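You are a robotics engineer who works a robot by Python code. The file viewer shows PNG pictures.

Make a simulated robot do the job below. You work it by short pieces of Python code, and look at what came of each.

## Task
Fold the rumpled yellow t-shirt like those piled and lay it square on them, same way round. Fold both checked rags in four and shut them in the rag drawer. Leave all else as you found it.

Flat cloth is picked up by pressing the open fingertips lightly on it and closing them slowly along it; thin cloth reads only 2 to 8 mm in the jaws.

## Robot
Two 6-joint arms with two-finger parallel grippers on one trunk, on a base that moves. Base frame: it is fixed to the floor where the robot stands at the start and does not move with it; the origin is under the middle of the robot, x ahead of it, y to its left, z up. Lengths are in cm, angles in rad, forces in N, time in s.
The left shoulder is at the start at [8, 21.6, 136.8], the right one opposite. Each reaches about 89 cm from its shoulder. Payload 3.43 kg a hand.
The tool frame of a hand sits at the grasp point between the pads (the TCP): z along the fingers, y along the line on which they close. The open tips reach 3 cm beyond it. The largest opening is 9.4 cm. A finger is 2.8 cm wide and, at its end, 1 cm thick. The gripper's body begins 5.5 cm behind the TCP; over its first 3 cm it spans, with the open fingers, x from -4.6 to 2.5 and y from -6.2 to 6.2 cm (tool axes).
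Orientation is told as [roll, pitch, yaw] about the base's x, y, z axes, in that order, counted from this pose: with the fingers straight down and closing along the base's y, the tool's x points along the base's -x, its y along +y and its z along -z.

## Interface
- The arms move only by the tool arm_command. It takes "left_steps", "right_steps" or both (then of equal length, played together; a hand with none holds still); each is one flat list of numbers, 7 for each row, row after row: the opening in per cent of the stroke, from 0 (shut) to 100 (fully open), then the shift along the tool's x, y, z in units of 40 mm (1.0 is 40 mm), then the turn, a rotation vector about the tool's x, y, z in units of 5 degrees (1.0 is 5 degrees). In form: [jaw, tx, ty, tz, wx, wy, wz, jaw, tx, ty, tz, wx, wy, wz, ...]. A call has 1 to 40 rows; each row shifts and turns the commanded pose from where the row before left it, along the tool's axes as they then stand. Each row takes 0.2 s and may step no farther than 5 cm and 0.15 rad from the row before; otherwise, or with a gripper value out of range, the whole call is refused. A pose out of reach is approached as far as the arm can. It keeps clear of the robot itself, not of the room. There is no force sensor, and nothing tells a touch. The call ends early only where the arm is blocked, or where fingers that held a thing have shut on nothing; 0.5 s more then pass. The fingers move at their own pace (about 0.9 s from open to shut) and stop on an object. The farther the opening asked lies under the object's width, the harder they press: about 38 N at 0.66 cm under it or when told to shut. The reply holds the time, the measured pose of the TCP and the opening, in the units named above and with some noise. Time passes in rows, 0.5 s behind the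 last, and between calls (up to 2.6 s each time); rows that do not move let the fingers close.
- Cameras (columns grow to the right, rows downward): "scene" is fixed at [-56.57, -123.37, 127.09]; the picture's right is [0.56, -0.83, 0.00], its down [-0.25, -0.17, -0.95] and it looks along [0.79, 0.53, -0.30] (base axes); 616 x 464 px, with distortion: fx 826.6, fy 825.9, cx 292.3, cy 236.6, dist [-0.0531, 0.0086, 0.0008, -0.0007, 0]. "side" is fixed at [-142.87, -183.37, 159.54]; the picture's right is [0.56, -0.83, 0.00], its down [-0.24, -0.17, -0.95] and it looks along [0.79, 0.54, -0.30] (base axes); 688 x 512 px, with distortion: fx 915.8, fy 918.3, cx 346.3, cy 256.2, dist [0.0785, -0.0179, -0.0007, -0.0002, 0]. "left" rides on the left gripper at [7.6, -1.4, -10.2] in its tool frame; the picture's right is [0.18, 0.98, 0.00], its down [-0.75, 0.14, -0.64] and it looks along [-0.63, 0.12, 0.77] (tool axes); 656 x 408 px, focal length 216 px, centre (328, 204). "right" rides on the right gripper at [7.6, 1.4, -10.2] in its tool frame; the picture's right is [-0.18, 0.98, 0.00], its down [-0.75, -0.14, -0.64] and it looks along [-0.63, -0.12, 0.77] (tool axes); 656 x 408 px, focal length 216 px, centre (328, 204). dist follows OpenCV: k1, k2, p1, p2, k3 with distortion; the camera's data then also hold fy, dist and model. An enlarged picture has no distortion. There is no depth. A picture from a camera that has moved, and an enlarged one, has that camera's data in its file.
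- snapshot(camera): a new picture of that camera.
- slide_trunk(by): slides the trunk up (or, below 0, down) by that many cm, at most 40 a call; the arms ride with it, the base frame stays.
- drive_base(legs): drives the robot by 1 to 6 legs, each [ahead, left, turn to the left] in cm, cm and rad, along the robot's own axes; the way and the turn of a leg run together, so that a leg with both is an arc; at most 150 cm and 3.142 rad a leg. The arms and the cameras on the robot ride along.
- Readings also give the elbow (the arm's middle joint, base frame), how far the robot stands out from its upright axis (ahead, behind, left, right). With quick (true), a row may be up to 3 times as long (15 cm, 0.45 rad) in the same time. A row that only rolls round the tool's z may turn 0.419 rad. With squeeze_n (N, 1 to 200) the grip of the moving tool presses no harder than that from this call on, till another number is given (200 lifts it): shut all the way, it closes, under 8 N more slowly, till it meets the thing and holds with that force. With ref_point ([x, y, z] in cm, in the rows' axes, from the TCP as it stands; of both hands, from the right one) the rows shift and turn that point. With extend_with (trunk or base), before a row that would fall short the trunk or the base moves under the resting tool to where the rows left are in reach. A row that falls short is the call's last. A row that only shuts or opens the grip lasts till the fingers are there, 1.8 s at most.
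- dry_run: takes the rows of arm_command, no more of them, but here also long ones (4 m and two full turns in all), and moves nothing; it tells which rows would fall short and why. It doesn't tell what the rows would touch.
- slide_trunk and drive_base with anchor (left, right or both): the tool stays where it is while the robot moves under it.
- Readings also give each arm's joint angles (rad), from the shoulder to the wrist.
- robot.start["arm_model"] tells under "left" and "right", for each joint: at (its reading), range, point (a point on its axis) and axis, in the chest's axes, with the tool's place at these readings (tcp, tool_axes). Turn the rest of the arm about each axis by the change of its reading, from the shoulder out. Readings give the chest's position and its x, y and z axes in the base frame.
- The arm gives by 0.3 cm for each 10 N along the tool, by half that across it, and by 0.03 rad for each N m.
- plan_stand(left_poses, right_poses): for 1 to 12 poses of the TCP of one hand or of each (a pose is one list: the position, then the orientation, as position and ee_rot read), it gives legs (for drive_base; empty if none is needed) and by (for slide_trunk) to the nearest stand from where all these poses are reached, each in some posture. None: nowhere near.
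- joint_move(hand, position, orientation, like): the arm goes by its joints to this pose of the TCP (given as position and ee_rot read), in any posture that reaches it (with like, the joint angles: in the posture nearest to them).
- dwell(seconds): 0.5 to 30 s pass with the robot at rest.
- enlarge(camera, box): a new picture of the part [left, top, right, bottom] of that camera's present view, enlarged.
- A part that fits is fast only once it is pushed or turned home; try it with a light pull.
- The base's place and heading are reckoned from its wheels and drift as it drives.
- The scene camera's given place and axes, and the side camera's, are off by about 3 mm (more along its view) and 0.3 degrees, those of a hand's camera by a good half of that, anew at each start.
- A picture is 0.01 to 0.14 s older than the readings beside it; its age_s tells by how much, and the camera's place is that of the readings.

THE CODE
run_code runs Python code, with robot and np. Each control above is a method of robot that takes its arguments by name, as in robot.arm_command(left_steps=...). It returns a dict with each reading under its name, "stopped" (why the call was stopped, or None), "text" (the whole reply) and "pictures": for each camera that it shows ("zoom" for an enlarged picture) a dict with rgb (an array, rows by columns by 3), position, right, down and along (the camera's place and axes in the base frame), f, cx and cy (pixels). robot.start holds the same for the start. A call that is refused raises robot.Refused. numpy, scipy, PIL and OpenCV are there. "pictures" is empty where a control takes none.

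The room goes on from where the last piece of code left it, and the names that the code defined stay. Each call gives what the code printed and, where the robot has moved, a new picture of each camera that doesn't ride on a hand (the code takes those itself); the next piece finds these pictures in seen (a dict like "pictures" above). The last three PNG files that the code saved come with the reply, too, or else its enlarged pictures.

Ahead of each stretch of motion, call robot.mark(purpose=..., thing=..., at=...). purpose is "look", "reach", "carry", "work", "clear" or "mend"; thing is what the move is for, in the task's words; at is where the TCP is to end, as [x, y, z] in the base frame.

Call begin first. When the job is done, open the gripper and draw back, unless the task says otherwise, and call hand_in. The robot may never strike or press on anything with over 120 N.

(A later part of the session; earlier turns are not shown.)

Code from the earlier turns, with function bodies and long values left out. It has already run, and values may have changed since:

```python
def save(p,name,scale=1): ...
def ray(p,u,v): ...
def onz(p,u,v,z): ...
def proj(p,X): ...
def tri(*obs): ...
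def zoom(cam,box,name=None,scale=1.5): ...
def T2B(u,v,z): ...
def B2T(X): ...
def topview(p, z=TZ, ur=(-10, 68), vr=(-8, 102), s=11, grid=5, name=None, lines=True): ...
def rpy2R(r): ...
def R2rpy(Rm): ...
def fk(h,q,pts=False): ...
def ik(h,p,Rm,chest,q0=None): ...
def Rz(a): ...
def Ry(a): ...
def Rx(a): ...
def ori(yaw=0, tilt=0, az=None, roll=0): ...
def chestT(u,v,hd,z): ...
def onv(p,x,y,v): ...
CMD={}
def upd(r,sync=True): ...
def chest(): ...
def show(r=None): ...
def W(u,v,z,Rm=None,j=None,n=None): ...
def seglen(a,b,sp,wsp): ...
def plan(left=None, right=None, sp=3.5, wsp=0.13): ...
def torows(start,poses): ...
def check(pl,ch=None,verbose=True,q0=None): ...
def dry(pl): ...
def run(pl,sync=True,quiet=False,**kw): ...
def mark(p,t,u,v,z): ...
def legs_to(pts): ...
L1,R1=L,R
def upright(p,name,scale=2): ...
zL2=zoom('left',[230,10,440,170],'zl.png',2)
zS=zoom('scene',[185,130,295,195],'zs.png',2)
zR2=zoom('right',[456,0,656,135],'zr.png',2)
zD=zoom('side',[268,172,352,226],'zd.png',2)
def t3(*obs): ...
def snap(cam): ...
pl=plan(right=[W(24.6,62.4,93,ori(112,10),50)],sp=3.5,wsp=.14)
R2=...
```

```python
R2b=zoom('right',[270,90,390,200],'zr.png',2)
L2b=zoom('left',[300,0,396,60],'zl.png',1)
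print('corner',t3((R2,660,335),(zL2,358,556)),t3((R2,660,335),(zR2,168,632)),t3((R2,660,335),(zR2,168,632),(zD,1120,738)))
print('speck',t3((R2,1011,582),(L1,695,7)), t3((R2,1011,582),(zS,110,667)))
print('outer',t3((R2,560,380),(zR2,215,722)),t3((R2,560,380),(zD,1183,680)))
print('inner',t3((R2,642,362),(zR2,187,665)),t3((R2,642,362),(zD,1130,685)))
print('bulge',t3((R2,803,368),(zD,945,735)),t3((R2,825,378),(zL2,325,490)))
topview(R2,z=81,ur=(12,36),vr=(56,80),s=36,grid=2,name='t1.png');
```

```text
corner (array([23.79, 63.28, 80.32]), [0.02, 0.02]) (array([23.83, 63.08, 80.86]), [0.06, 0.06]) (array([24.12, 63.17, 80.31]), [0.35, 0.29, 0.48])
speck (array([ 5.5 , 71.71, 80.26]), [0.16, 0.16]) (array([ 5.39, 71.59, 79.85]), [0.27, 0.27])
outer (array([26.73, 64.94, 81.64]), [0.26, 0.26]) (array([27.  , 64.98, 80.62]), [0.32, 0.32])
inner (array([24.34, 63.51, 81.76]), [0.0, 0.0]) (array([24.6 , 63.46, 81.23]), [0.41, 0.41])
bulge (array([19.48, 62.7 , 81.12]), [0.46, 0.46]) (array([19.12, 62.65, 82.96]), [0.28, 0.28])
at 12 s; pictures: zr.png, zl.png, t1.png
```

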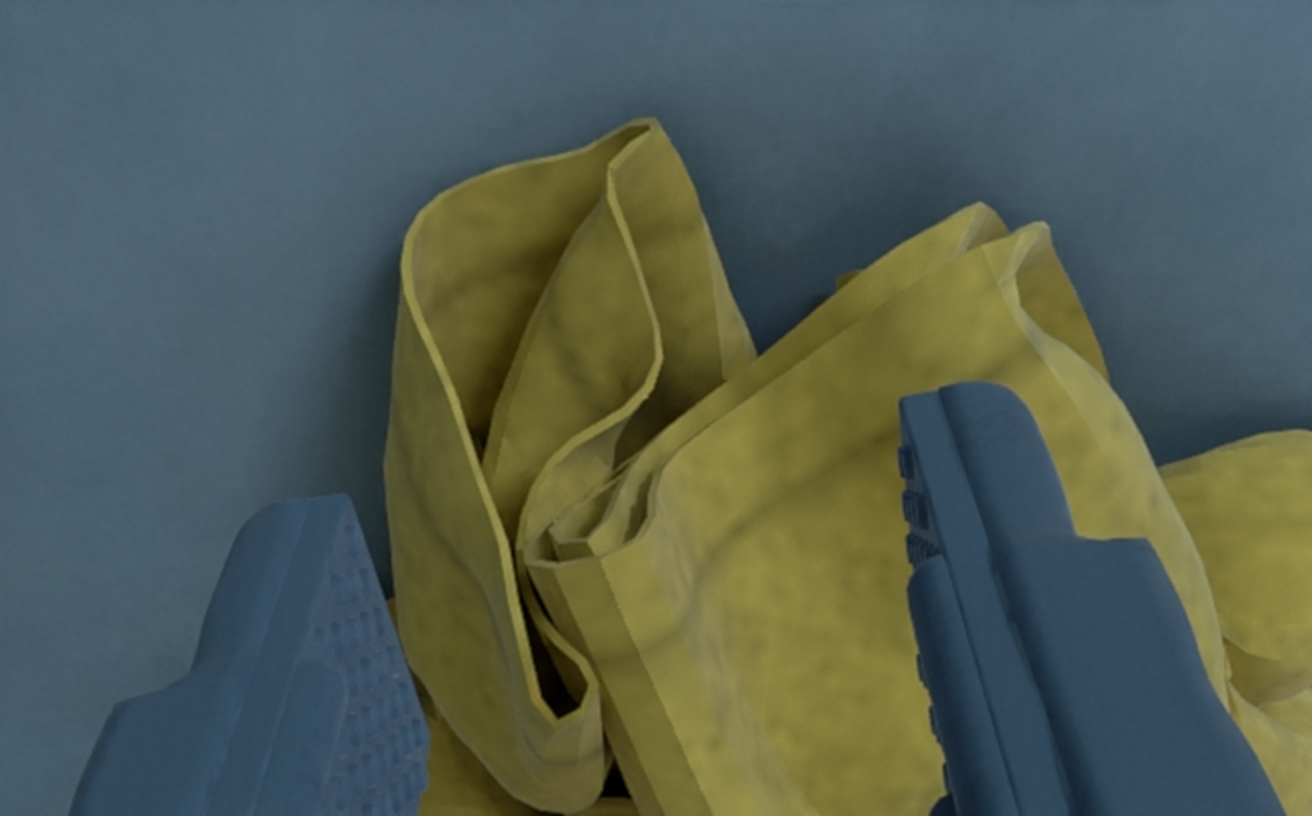

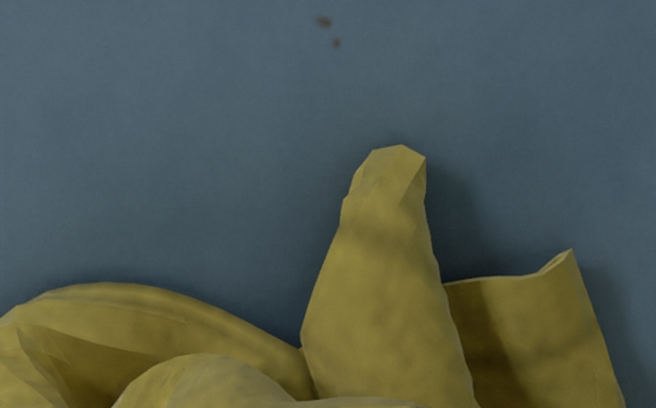

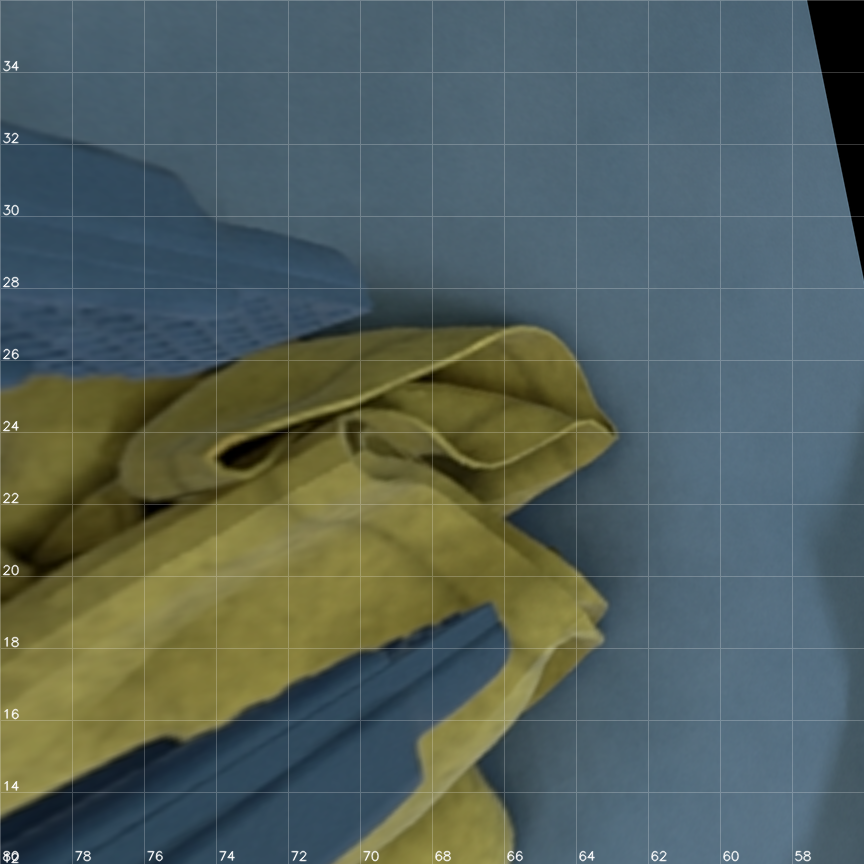

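```python
TZ=80.1
Rg=ori(112,10)
pl=plan(right=[W(25.3,63.3,87,Rg,58),W(25.0,64.1,83.5,Rg,58,2),W(25.0,64.1,83.5,Rg,58,1),W(25.0,64.1,83.5,Rg,0,6),W(25.0,64.1,83.5,Rg,0,2)],sp=3)
if check(pl):
    run(pl)
    R3=zoom('right',[200,60,456,260],'zr.png',1.5); 
    L3=zoom('left',[200,40,440,200],'zl.png',1.5)
CM=CMD['right']
pl=plan(right=[W(24,64,98,ori(105,15,30),0),W(24,62,114,ori(95,45,5),0),W(24,60,132,ori(90,70,0),0)])
check(pl)
```

```text
right 14 rows; bad [] .. [] maxjump 0.13 qmin [-0.49  0.49  0.65  0.17 -1.58 -1.51] qmax [-0.47  0.61  1.1   0.18 -1.25 -1.48] elbow zmin 114.0 umin -2.0
left uvz [  6.63  71.15 106.06] rpy [  0.  -19.9   0.3] w 9.4 q [-0.36 -0.26  0.    2.51 -0.13 -1.92  0.3 ] elbow [-26.  81. 108.]
right uvz [24.93 64.02 83.58] rpy [ -0.2 -10.  112.1] w 0.32 q [-0.49  0.6   0.    0.68  0.18 -1.26 -1.52] elbow [  0.  47. 116.]
t 17.4 stopped None base [-28.1  57.2] -0.2 chest z 144.29
right 16 rows; bad [] .. [] maxjump 0.26 qmin [-0.77  0.26  0.94 -0.72 -1.63 -1.44] qmax [-0.51  0.51  2.28  0.14 -1.37 -1.12] elbow zmin 110.0 umin -10.0
at 18 s; pictures: scene, side, zr.png, zl.png
```

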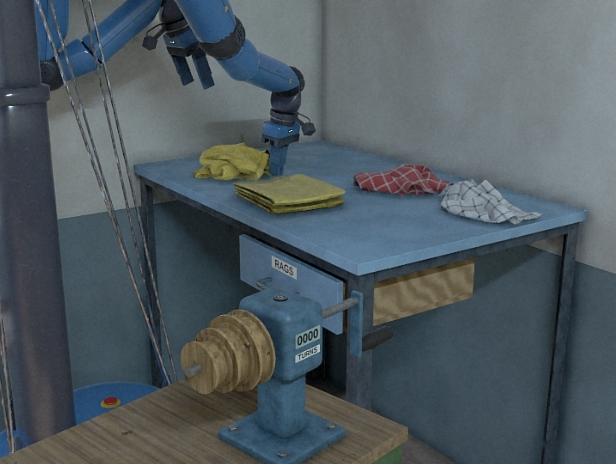

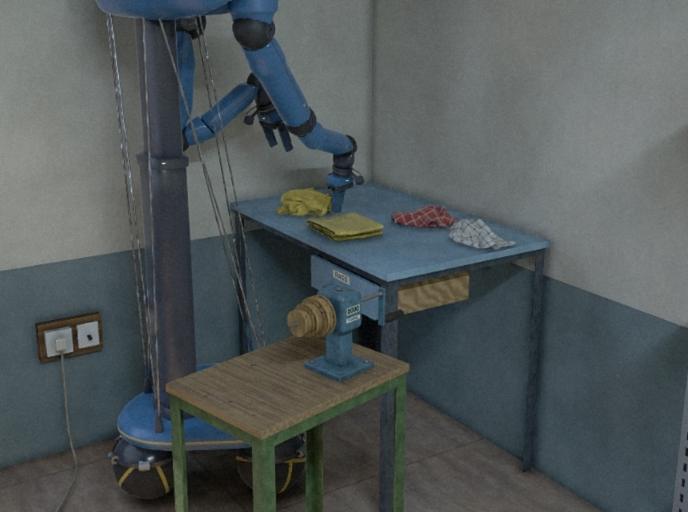

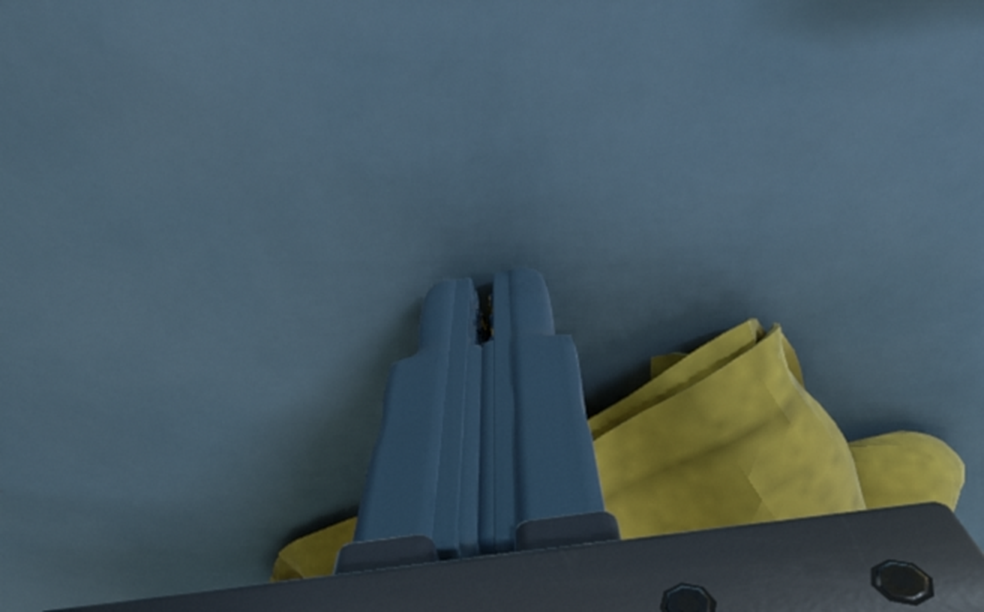

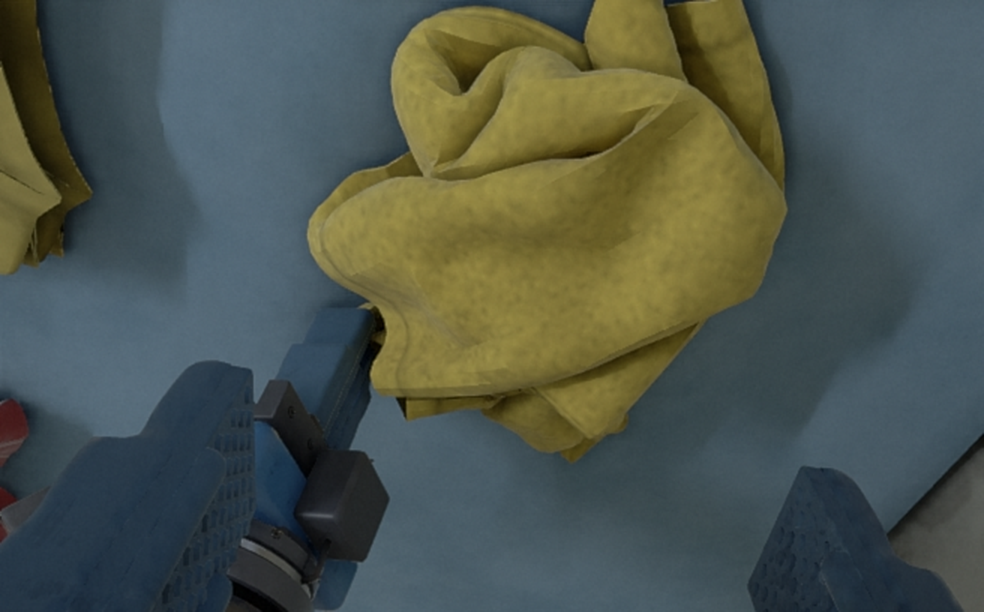

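```python
mark('work','yellow t-shirt',24,62,132)
pl=plan(right=[W(24.5,65,98,ori(105,15,30),0),W(25,64,114,ori(95,45,5),0),W(25,62,132,ori(90,70,0),0)],sp=3)
if check(pl):
    run(pl)
    L=snap('left');save(L,'L.png',2)
    zs=zoom('scene',[130,0,390,215],'zs.png',2)
```

```text
right 18 rows; bad [] .. [] maxjump 0.24 qmin [-0.79  0.31  0.92 -0.74 -1.62 -1.44] qmax [-0.51  0.51  2.21  0.14 -1.37 -1.1 ] elbow zmin 111.0 umin -9.0
left uvz [  6.63  71.17 106.05] rpy [ -0.1 -19.9   0.3] w 9.4 q [-0.36 -0.26  0.    2.51 -0.13 -1.92  0.3 ] elbow [-26.  81. 108.]
right uvz [ 24.82  61.92 132.12] rpy [-69.9  -0.1  90.2] w 0.32 q [-0.79  0.44  0.    2.22 -0.73 -1.56 -1.22] elbow [ -7.  49. 113.]
t 21.5 stopped None base [-28.1  57.2] -0.2 chest z 144.29
at 22 s; pictures: scene, side, L.png, zs.png
```

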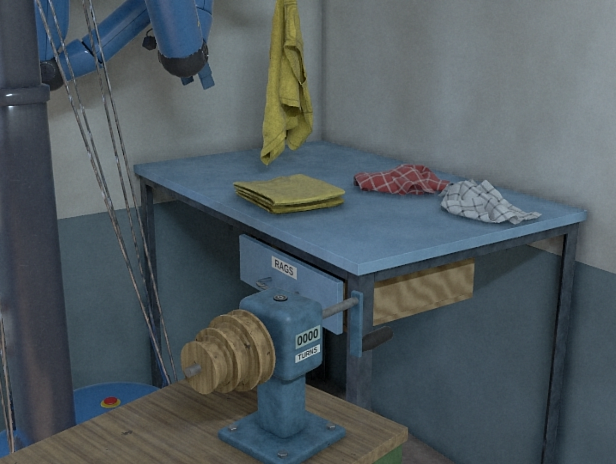

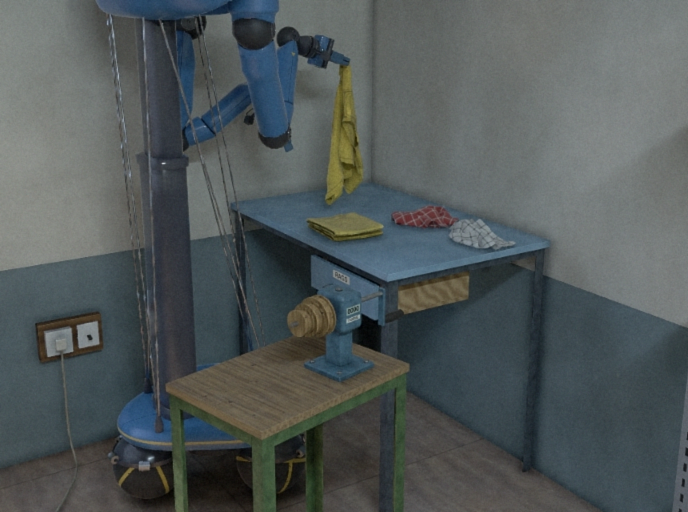

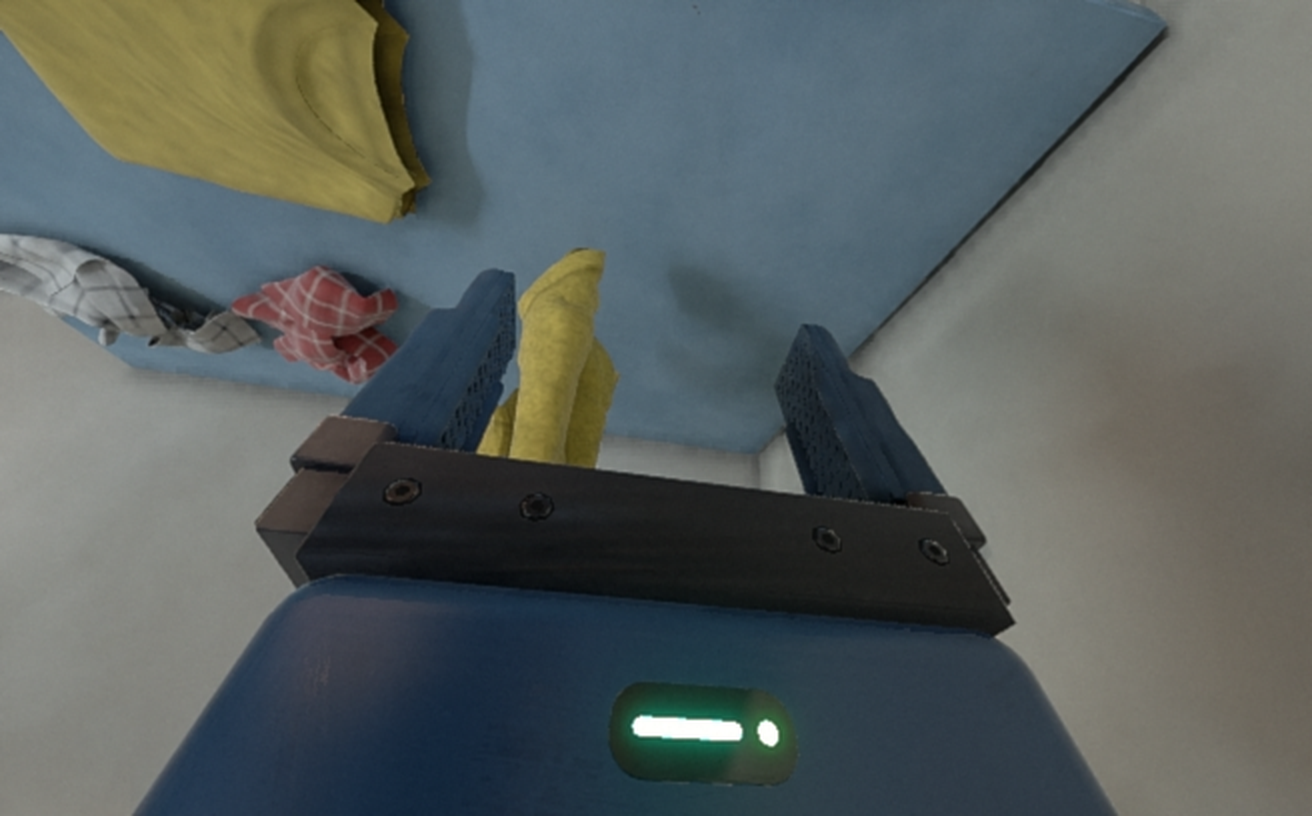

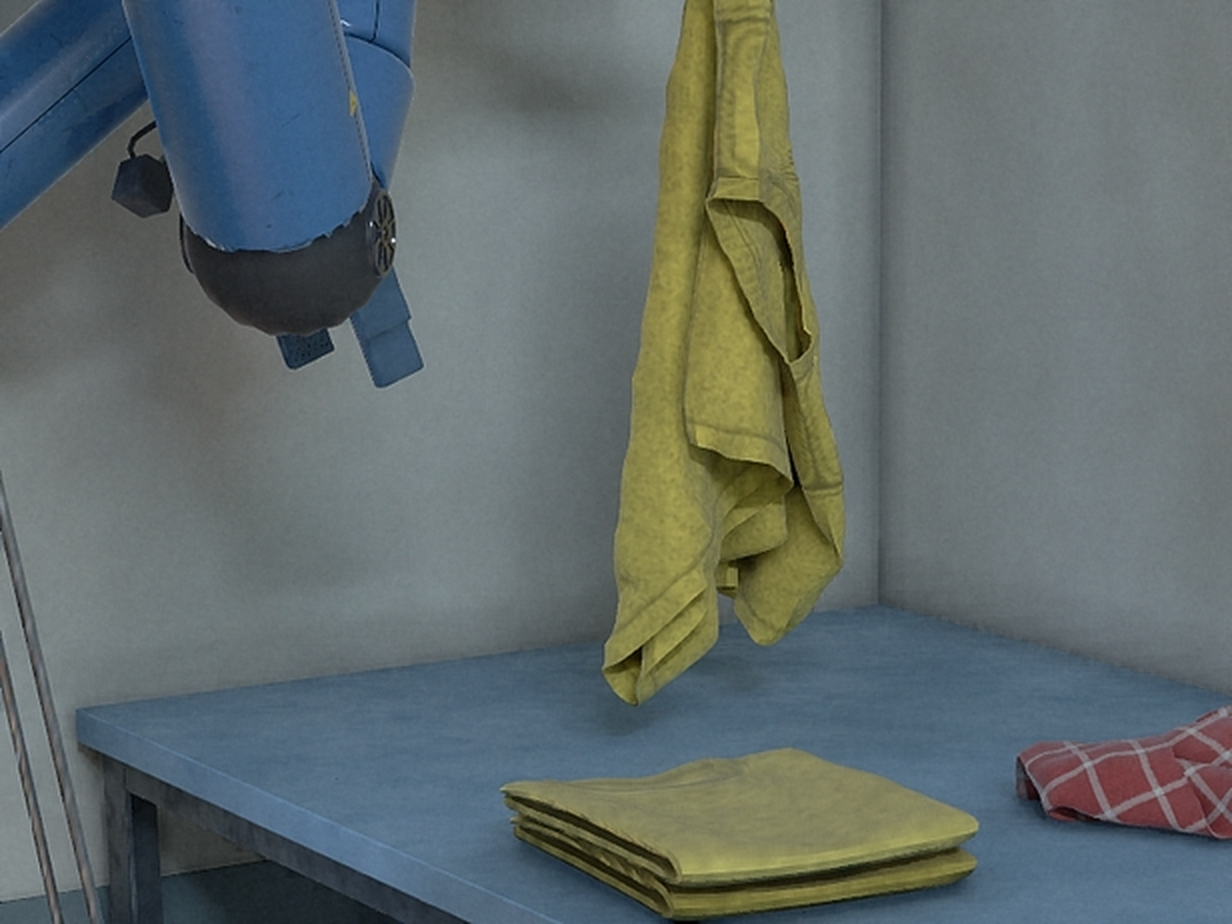

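```python
zd=zoom('side',[290,40,400,130],'zd.png',2)
zs2=zoom('scene',[235,25,345,110],'zs2.png',2)
zs3=zoom('scene',[235,88,345,172],'zs3.png',2)
```

```text
at 25 s; pictures: zd.png, zs2.png, zs3.png
```

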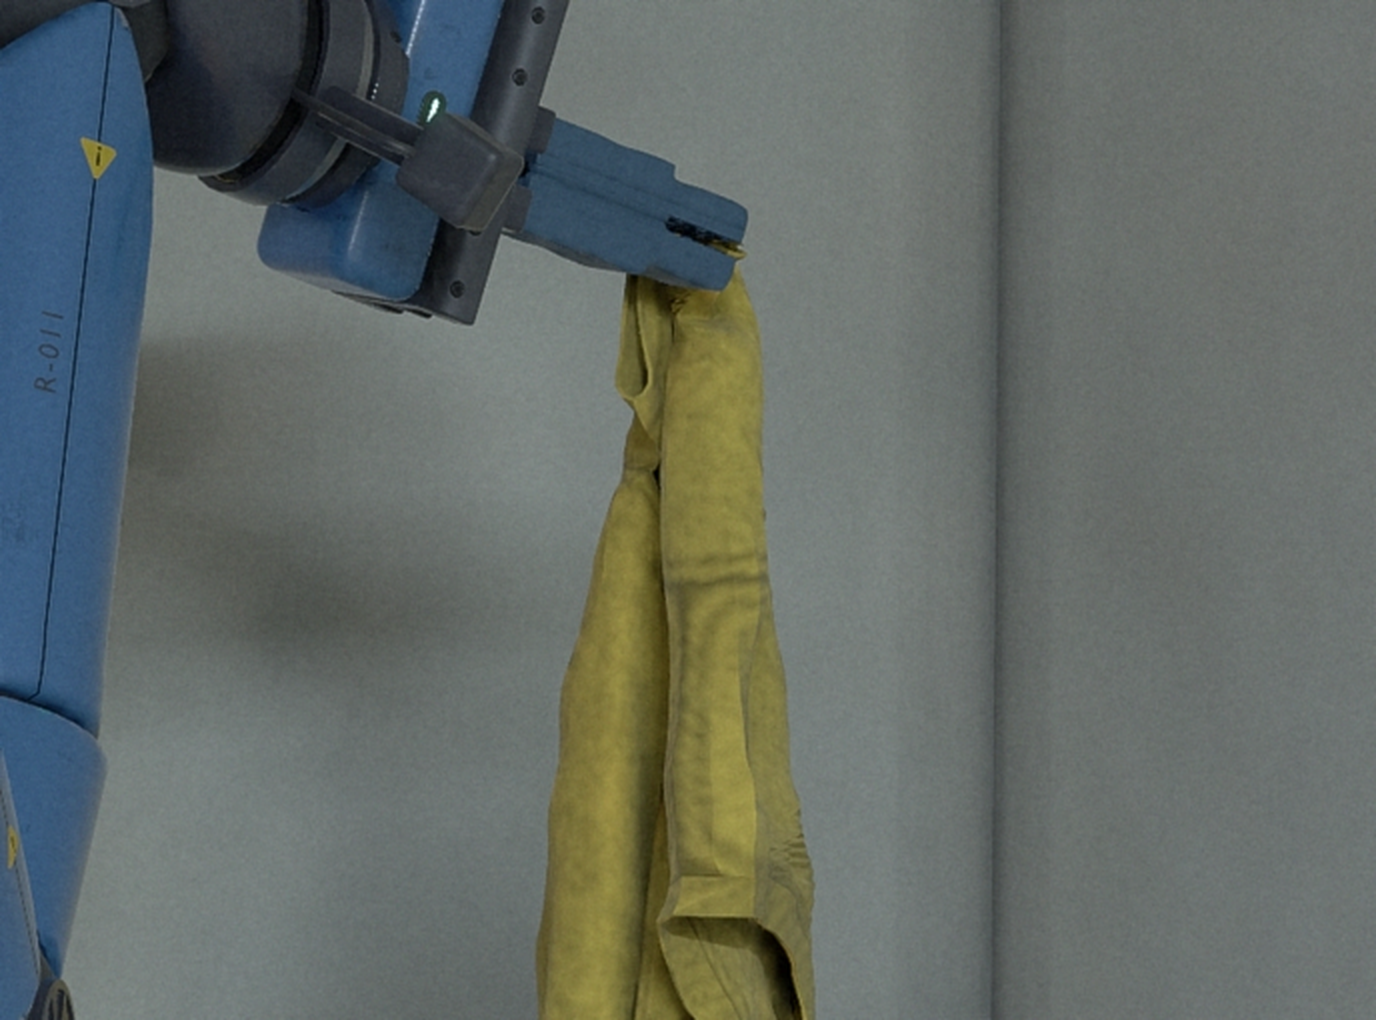

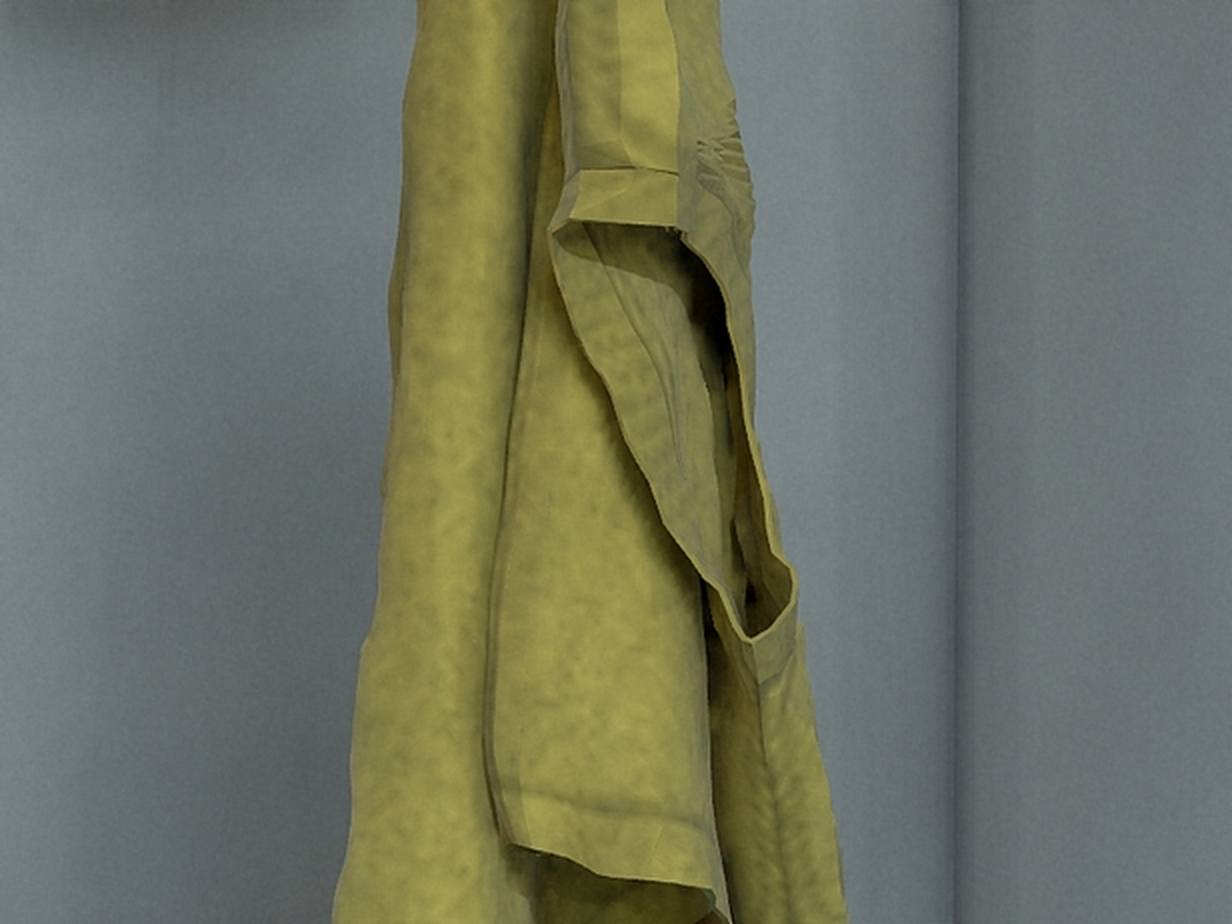

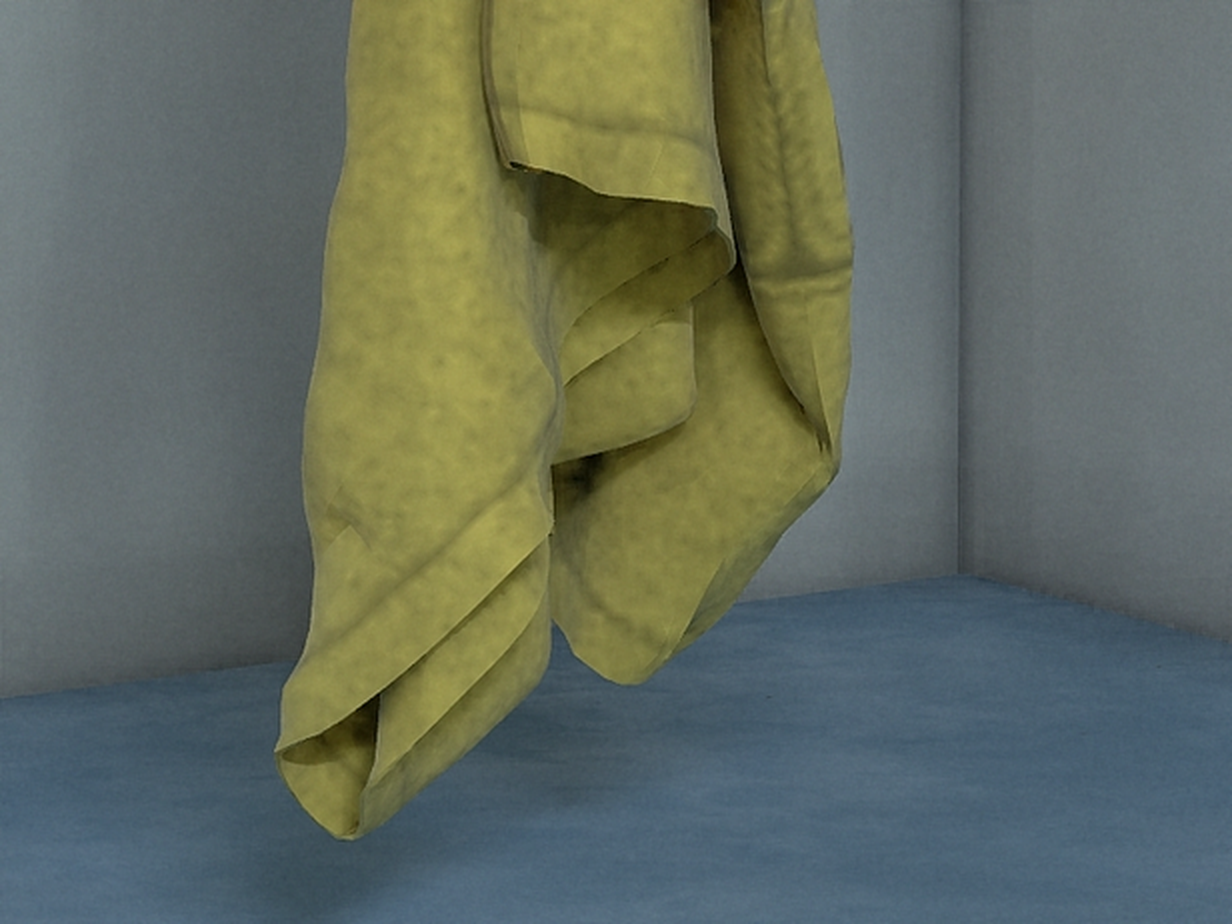

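```python
R4=snap('right');save(R4,'R.png',2)
L4=zoom('left',[220,110,340,240],'zl.png',2)
zn=zoom('scene',[270,30,325,100],'zn.png',2)
show()
def onplane(p,x,y,P0,n):
    o,d=ray(p,x,y);return B2T(o+d*((P0-o)@n)/(d@n)).round(1)
P0=T2B(26.5,62,110);nn=np.array([.79,.53,0])
for nm,p,x,y in [('tip',zd,740,255),('seam1',zd,715,582),('neck1',zd,700,917),('neck1',zs2,600,222),('neck2',zs2,752,640),('seam2',zs3,800,272),('cuff2',zs3,630,683),('hem1',zs3,512,165),('hem2',zs3,347,838),('armpit',zd,645,468),('cuff low',zd,625,400)]:
    print(nm,onplane(p,x/2,y/2,P0,nn))
```

```text
left uvz [  6.63  71.17 106.05] rpy [ -0.1 -19.9   0.3] w 9.4 q [-0.36 -0.26  0.    2.51 -0.13 -1.92  0.3 ] elbow [-26.  81. 108.]
right uvz [ 24.82  61.92 132.12] rpy [-69.9  -0.1  90.2] w 0.32 q [-0.79  0.44  0.    2.22 -0.73 -1.56 -1.22] elbow [ -7.  49. 113.]
t 21.5 stopped None base [-28.1  57.2] -0.2 chest z 144.29
tip [ 28.4  60.7 130.6]
seam1 [ 27.8  61.1 121.3]
neck1 [ 27.4  61.4 111.6]
neck1 [ 26.8  61.8 111.9]
neck2 [ 29.6  59.9 102.8]
seam2 [30.5 59.3 95.8]
cuff2 [27.3 61.4 86.5]
hem1 [25.2 62.9 98.2]
hem2 [22.  65.  82.9]
armpit [ 26.1  62.3 124.6]
cuff low [ 25.6  62.6 126.5]
at 25 s; pictures: R.png, zl.png, zn.png
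```

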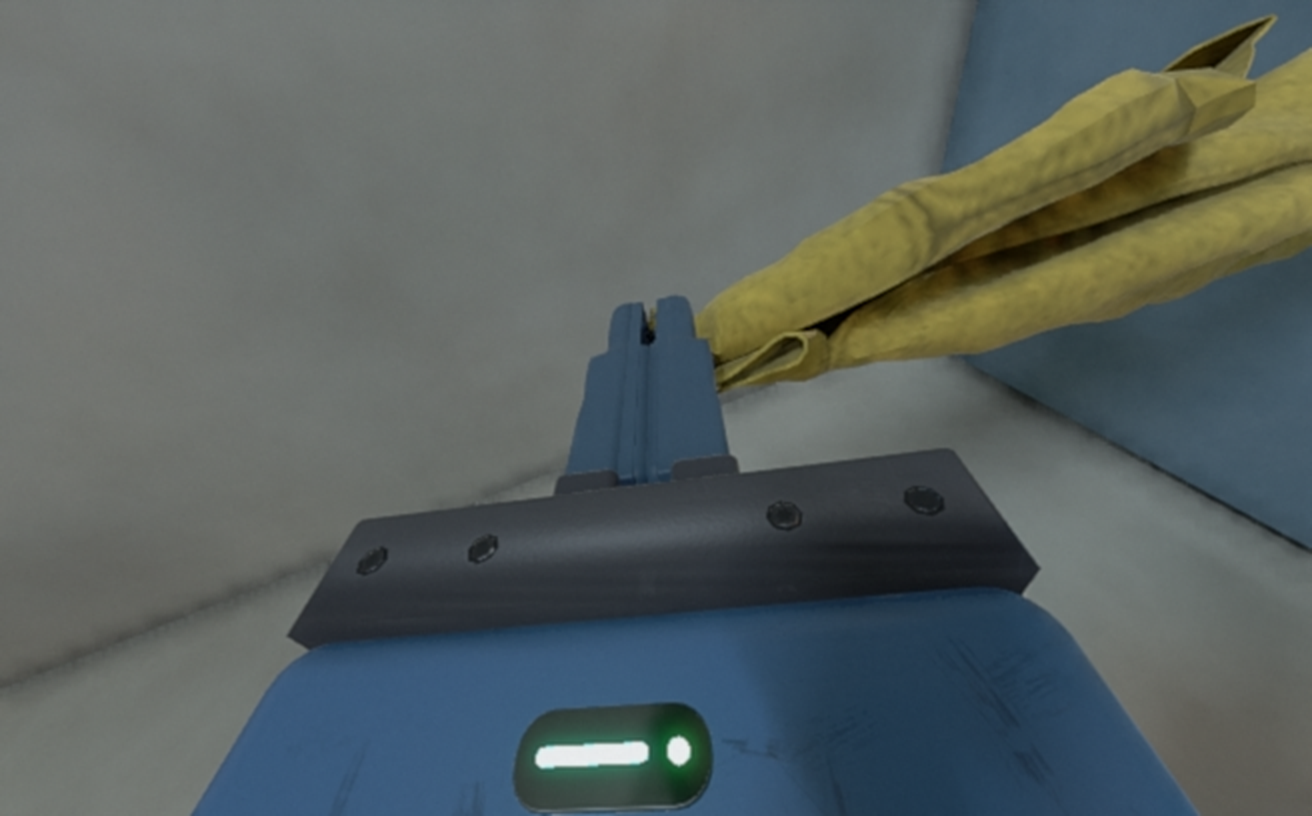

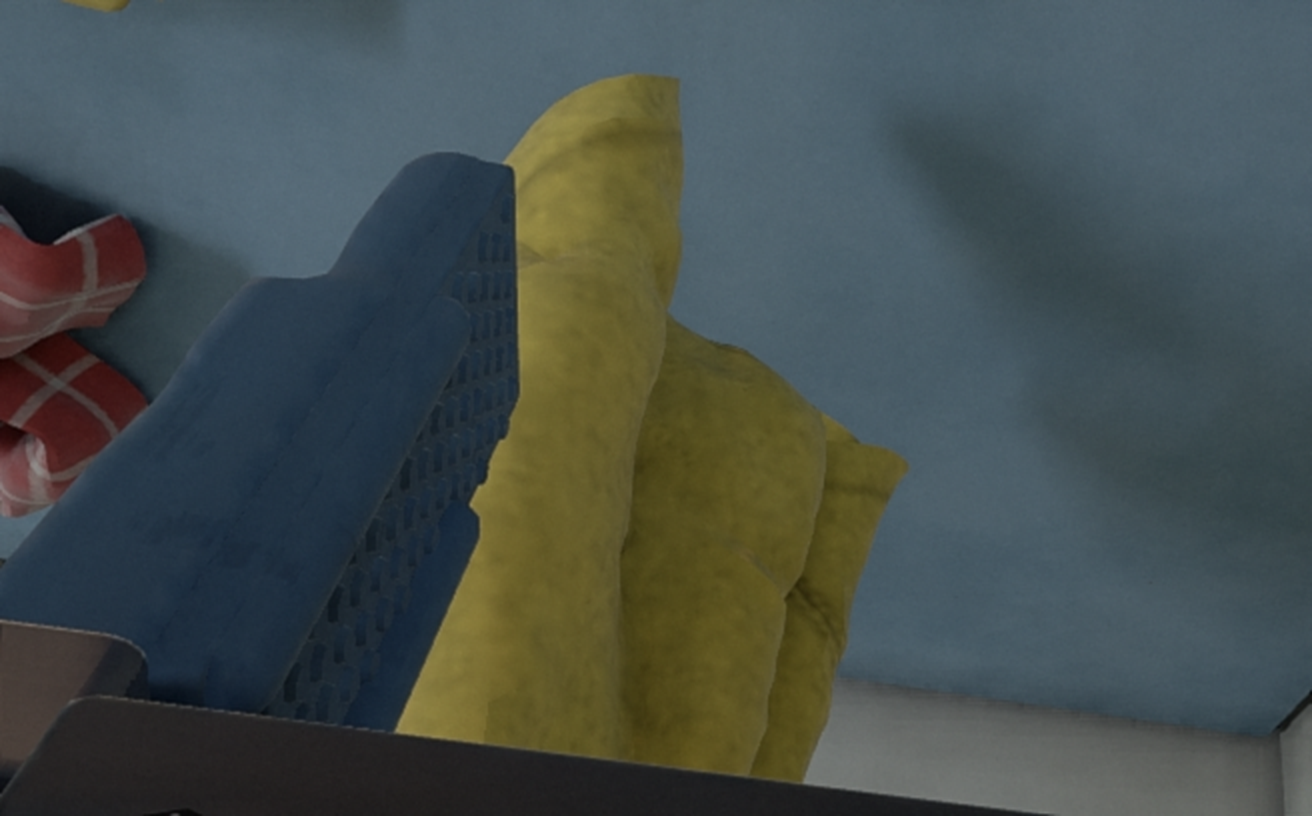

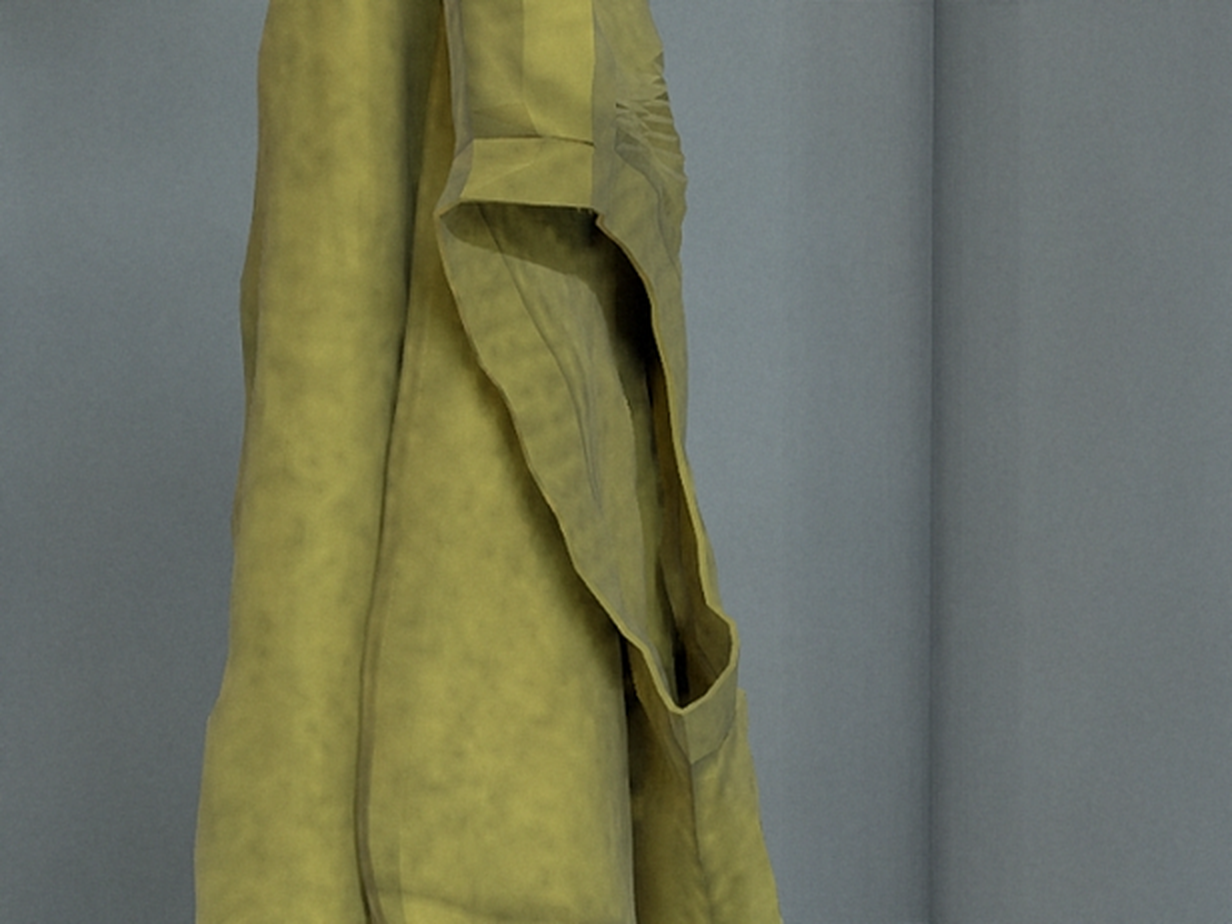

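```python
import time
pl=plan(left=[W(13,64,105,ori(-20,55),60)],sp=3)
if check(pl):
    mark('reach','yellow t-shirt',23,60,100)
    run(pl)
    L5=zoom('left',[168,0,488,240],'zl.png',2)
    zs5=zoom('scene',[200,30,350,170],'zs.png',2)
```

```text
left 6 rows; bad [] .. [] maxjump 0.17 qmin [-0.47 -0.42  2.33 -0.14 -1.77  0.14] qmax [-0.39 -0.29  2.5  -0.12 -0.96  0.28] elbow zmin 109.0 umin -31.0
left uvz [ 12.87  63.92 105.06] rpy [ -0.  -55.1 -19.8] w 5.64 q [-0.48 -0.43  0.    2.34 -0.13 -0.96  0.15] elbow [-31.  84. 110.]
right uvz [ 24.89  61.91 132.06] rpy [-69.8  -0.1  90.1] w 0.32 q [-0.79  0.44  0.    2.21 -0.73 -1.56 -1.22] elbow [ -7.  49. 113.]
t 26.5 stopped None base [-28.1  57.2] -0.2 chest z 144.29
at 26 s; pictures: scene, side, zl.png, zs.png
```

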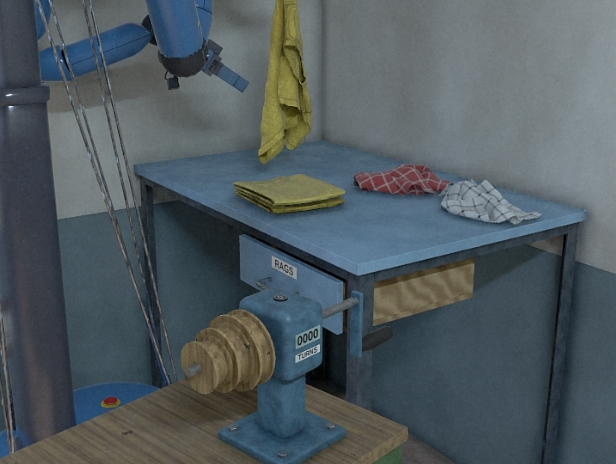

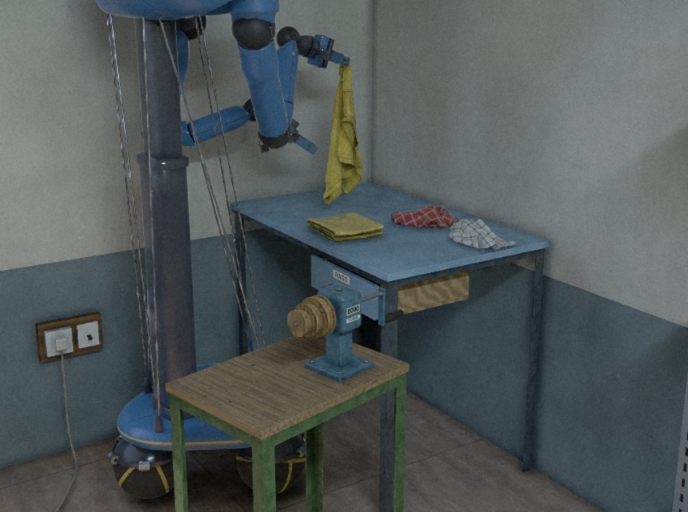

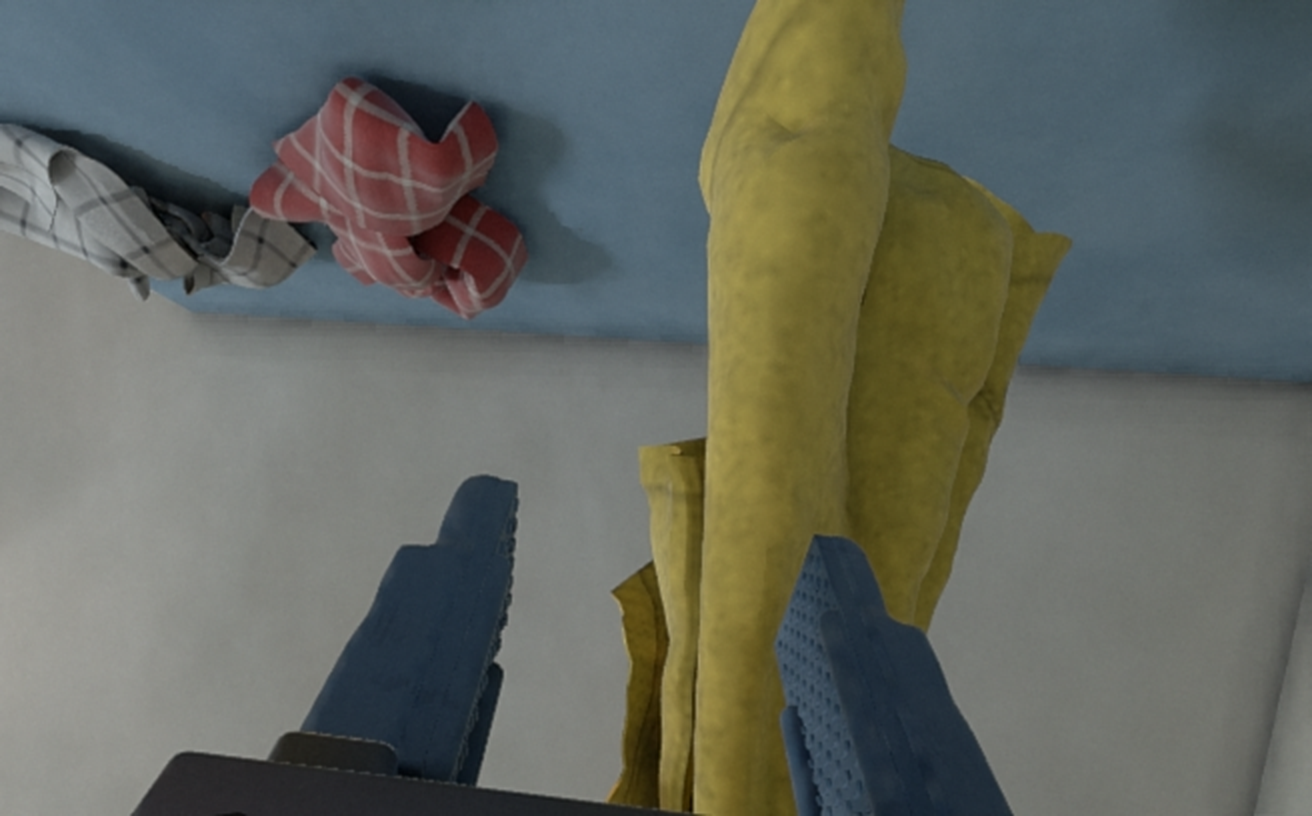

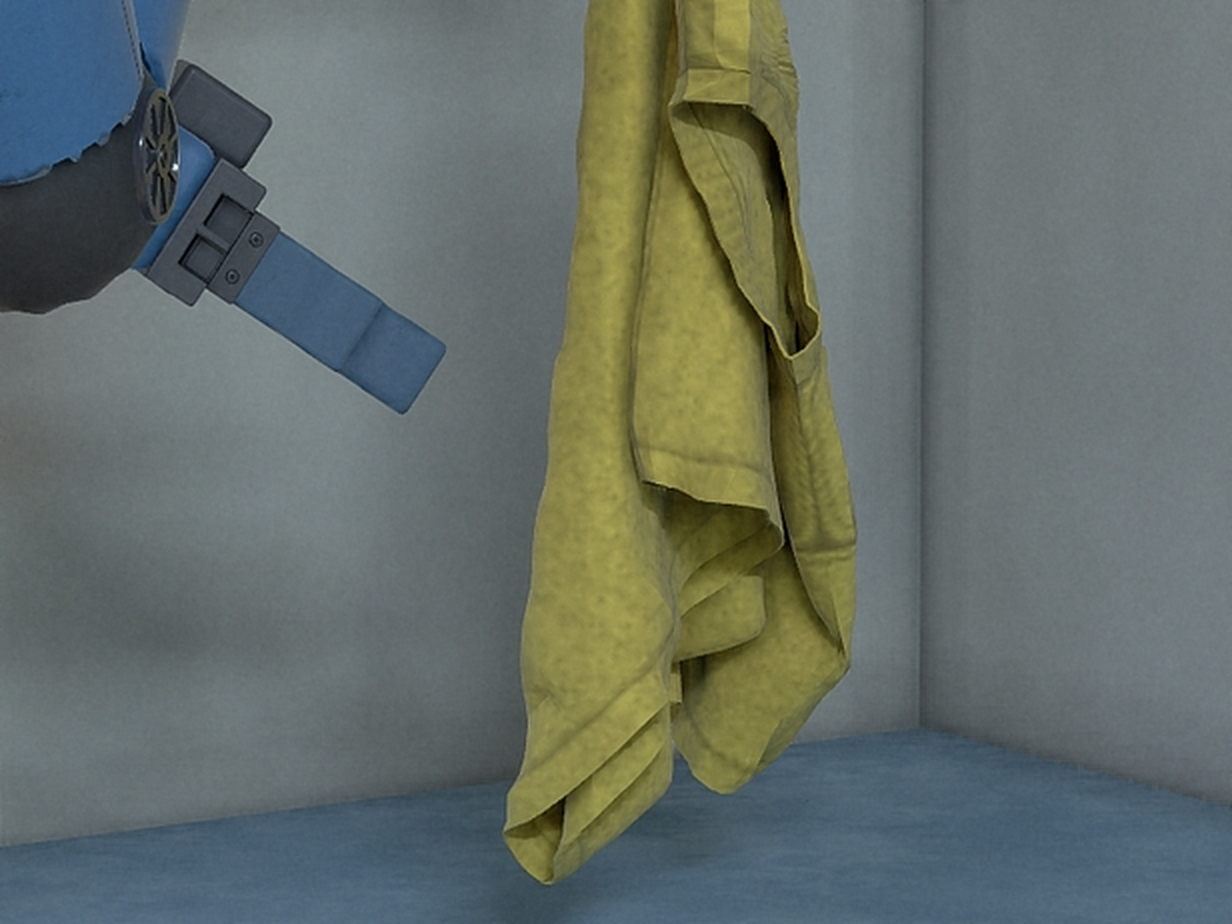

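```python
T_REF=time.time()
print('corner',t3((L5,640,447),(zs5,643,483)))
print('stitch',t3((L5,650,484),(zs5,638,449)))
print('seam up',t3((L5,662,690),(zs5,638,300)))
print('flap far',t3((L5,703,438),(zs5,762,510)), t3((L5,672,452),(zs5,700,500)))
print('roll',t3((L5,775,132),(zs5,540,700)),t3((L5,701,178),(zs5,668,690)))
print('neck',t3((L5,612,592),(zs5,793,358)))
L5b=zoom('left',[290,100,380,190],'zl.png',2)
print(B2T(L5['position']))
```

```text
corner (array([22.96, 60.12, 98.82]), [0.16, 0.16])
stitch (array([23.03, 60.61, 99.95]), [0.12, 0.12])
seam up (array([ 23.7 ,  61.76, 105.75]), [0.71, 0.71])
flap far (array([28.63, 60.86, 97.05]), [0.07, 0.07]) (array([25.7 , 60.46, 98.06]), [0.29, 0.29])
roll (array([20.59, 63.29, 90.73]), [0.33, 0.33]) (array([24.03, 60.5 , 90.59]), [0.33, 0.33])
neck (array([ 28.23,  58.25, 103.16]), [0.16, 0.16])
[  0.30211165  67.07333396 104.73      ]
at 26 s; pictures: zl.png
```

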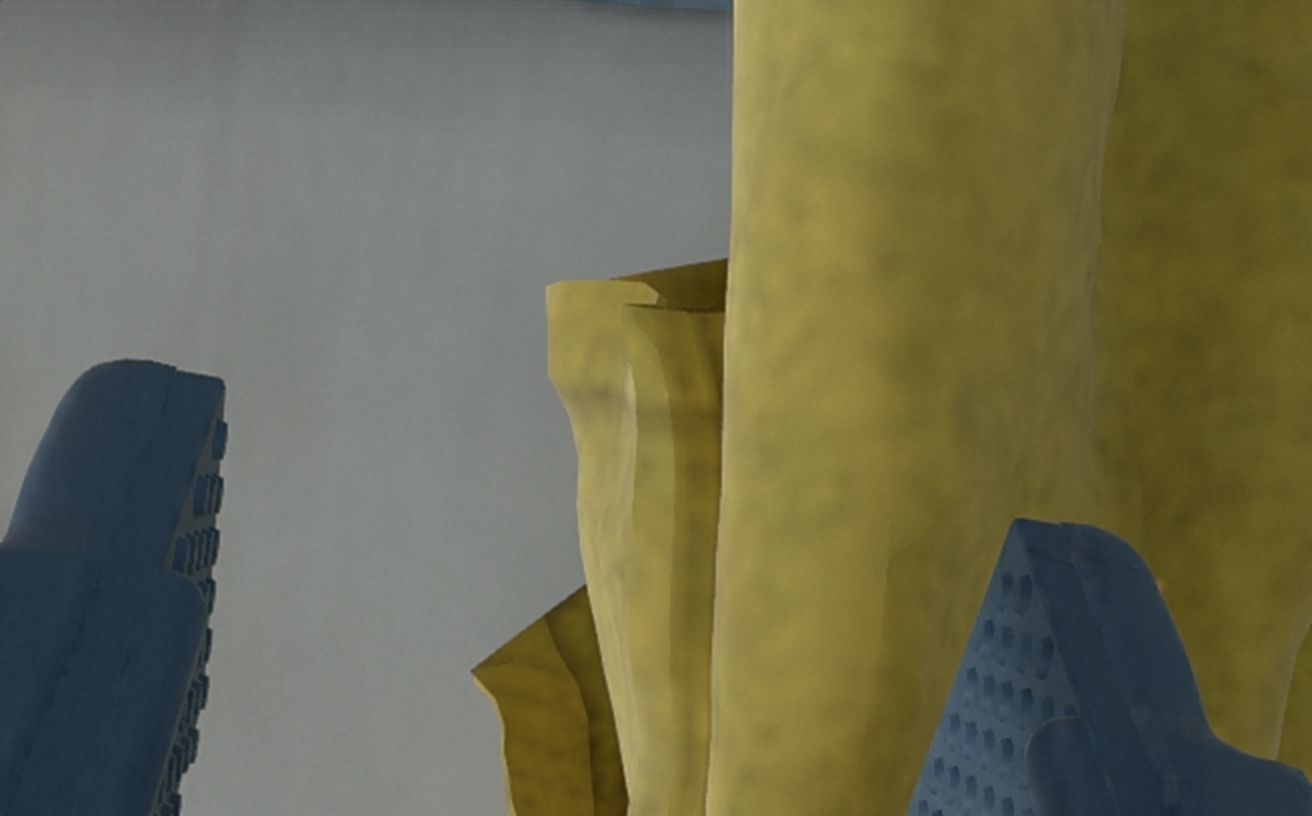

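```python
def tipW(u,v,z,Rm,j=None,n=None,dy=0):
    # waypoint given by the fingertips' middle (dy: shift of that point along the tool's y)
    return dict(p=T2B(u,v,z)-Rm@np.array([0,dy,3.]),R=Rm,j=j,n=n)
Rg=ori(10,55)
pl=plan(left=[tipW(19.6,60.7,100.6,Rg,44,dy=2.05)],sp=2.5)
if check(pl):
    run(pl)
    L6=zoom('left',[228,60,448,230],'zl.png',2)
    zs6=zoom('scene',[230,50,330,150],'zs.png',1.5)
```

```text
left 5 rows; bad [] .. [] maxjump 0.22 qmin [-0.83 -0.37  1.98 -0.79 -1.32  0.37] qmax [-0.58 -0.1   2.28 -0.32 -1.    0.97] elbow zmin 108.0 umin -29.0
left off cmd by [-2.05  2.36  1.22]
left uvz [ 15.49  60.61 103.54] rpy [ -0.3 -55.3  -2.5] w 4.44 q [-0.74 -0.26  0.    2.16 -0.61 -1.14  0.72] elbow [-25.  82. 108.]
right uvz [ 24.84  61.95 132.09] rpy [-69.8  -0.1  90.2] w 0.32 q [-0.79  0.44  0.    2.21 -0.73 -1.56 -1.22] elbow [ -7.  49. 113.]
t 27.8 stopped None base [-28.1  57.2] -0.2 chest z 144.29
at 28 s; pictures: scene, side, zl.png, zs.png
```

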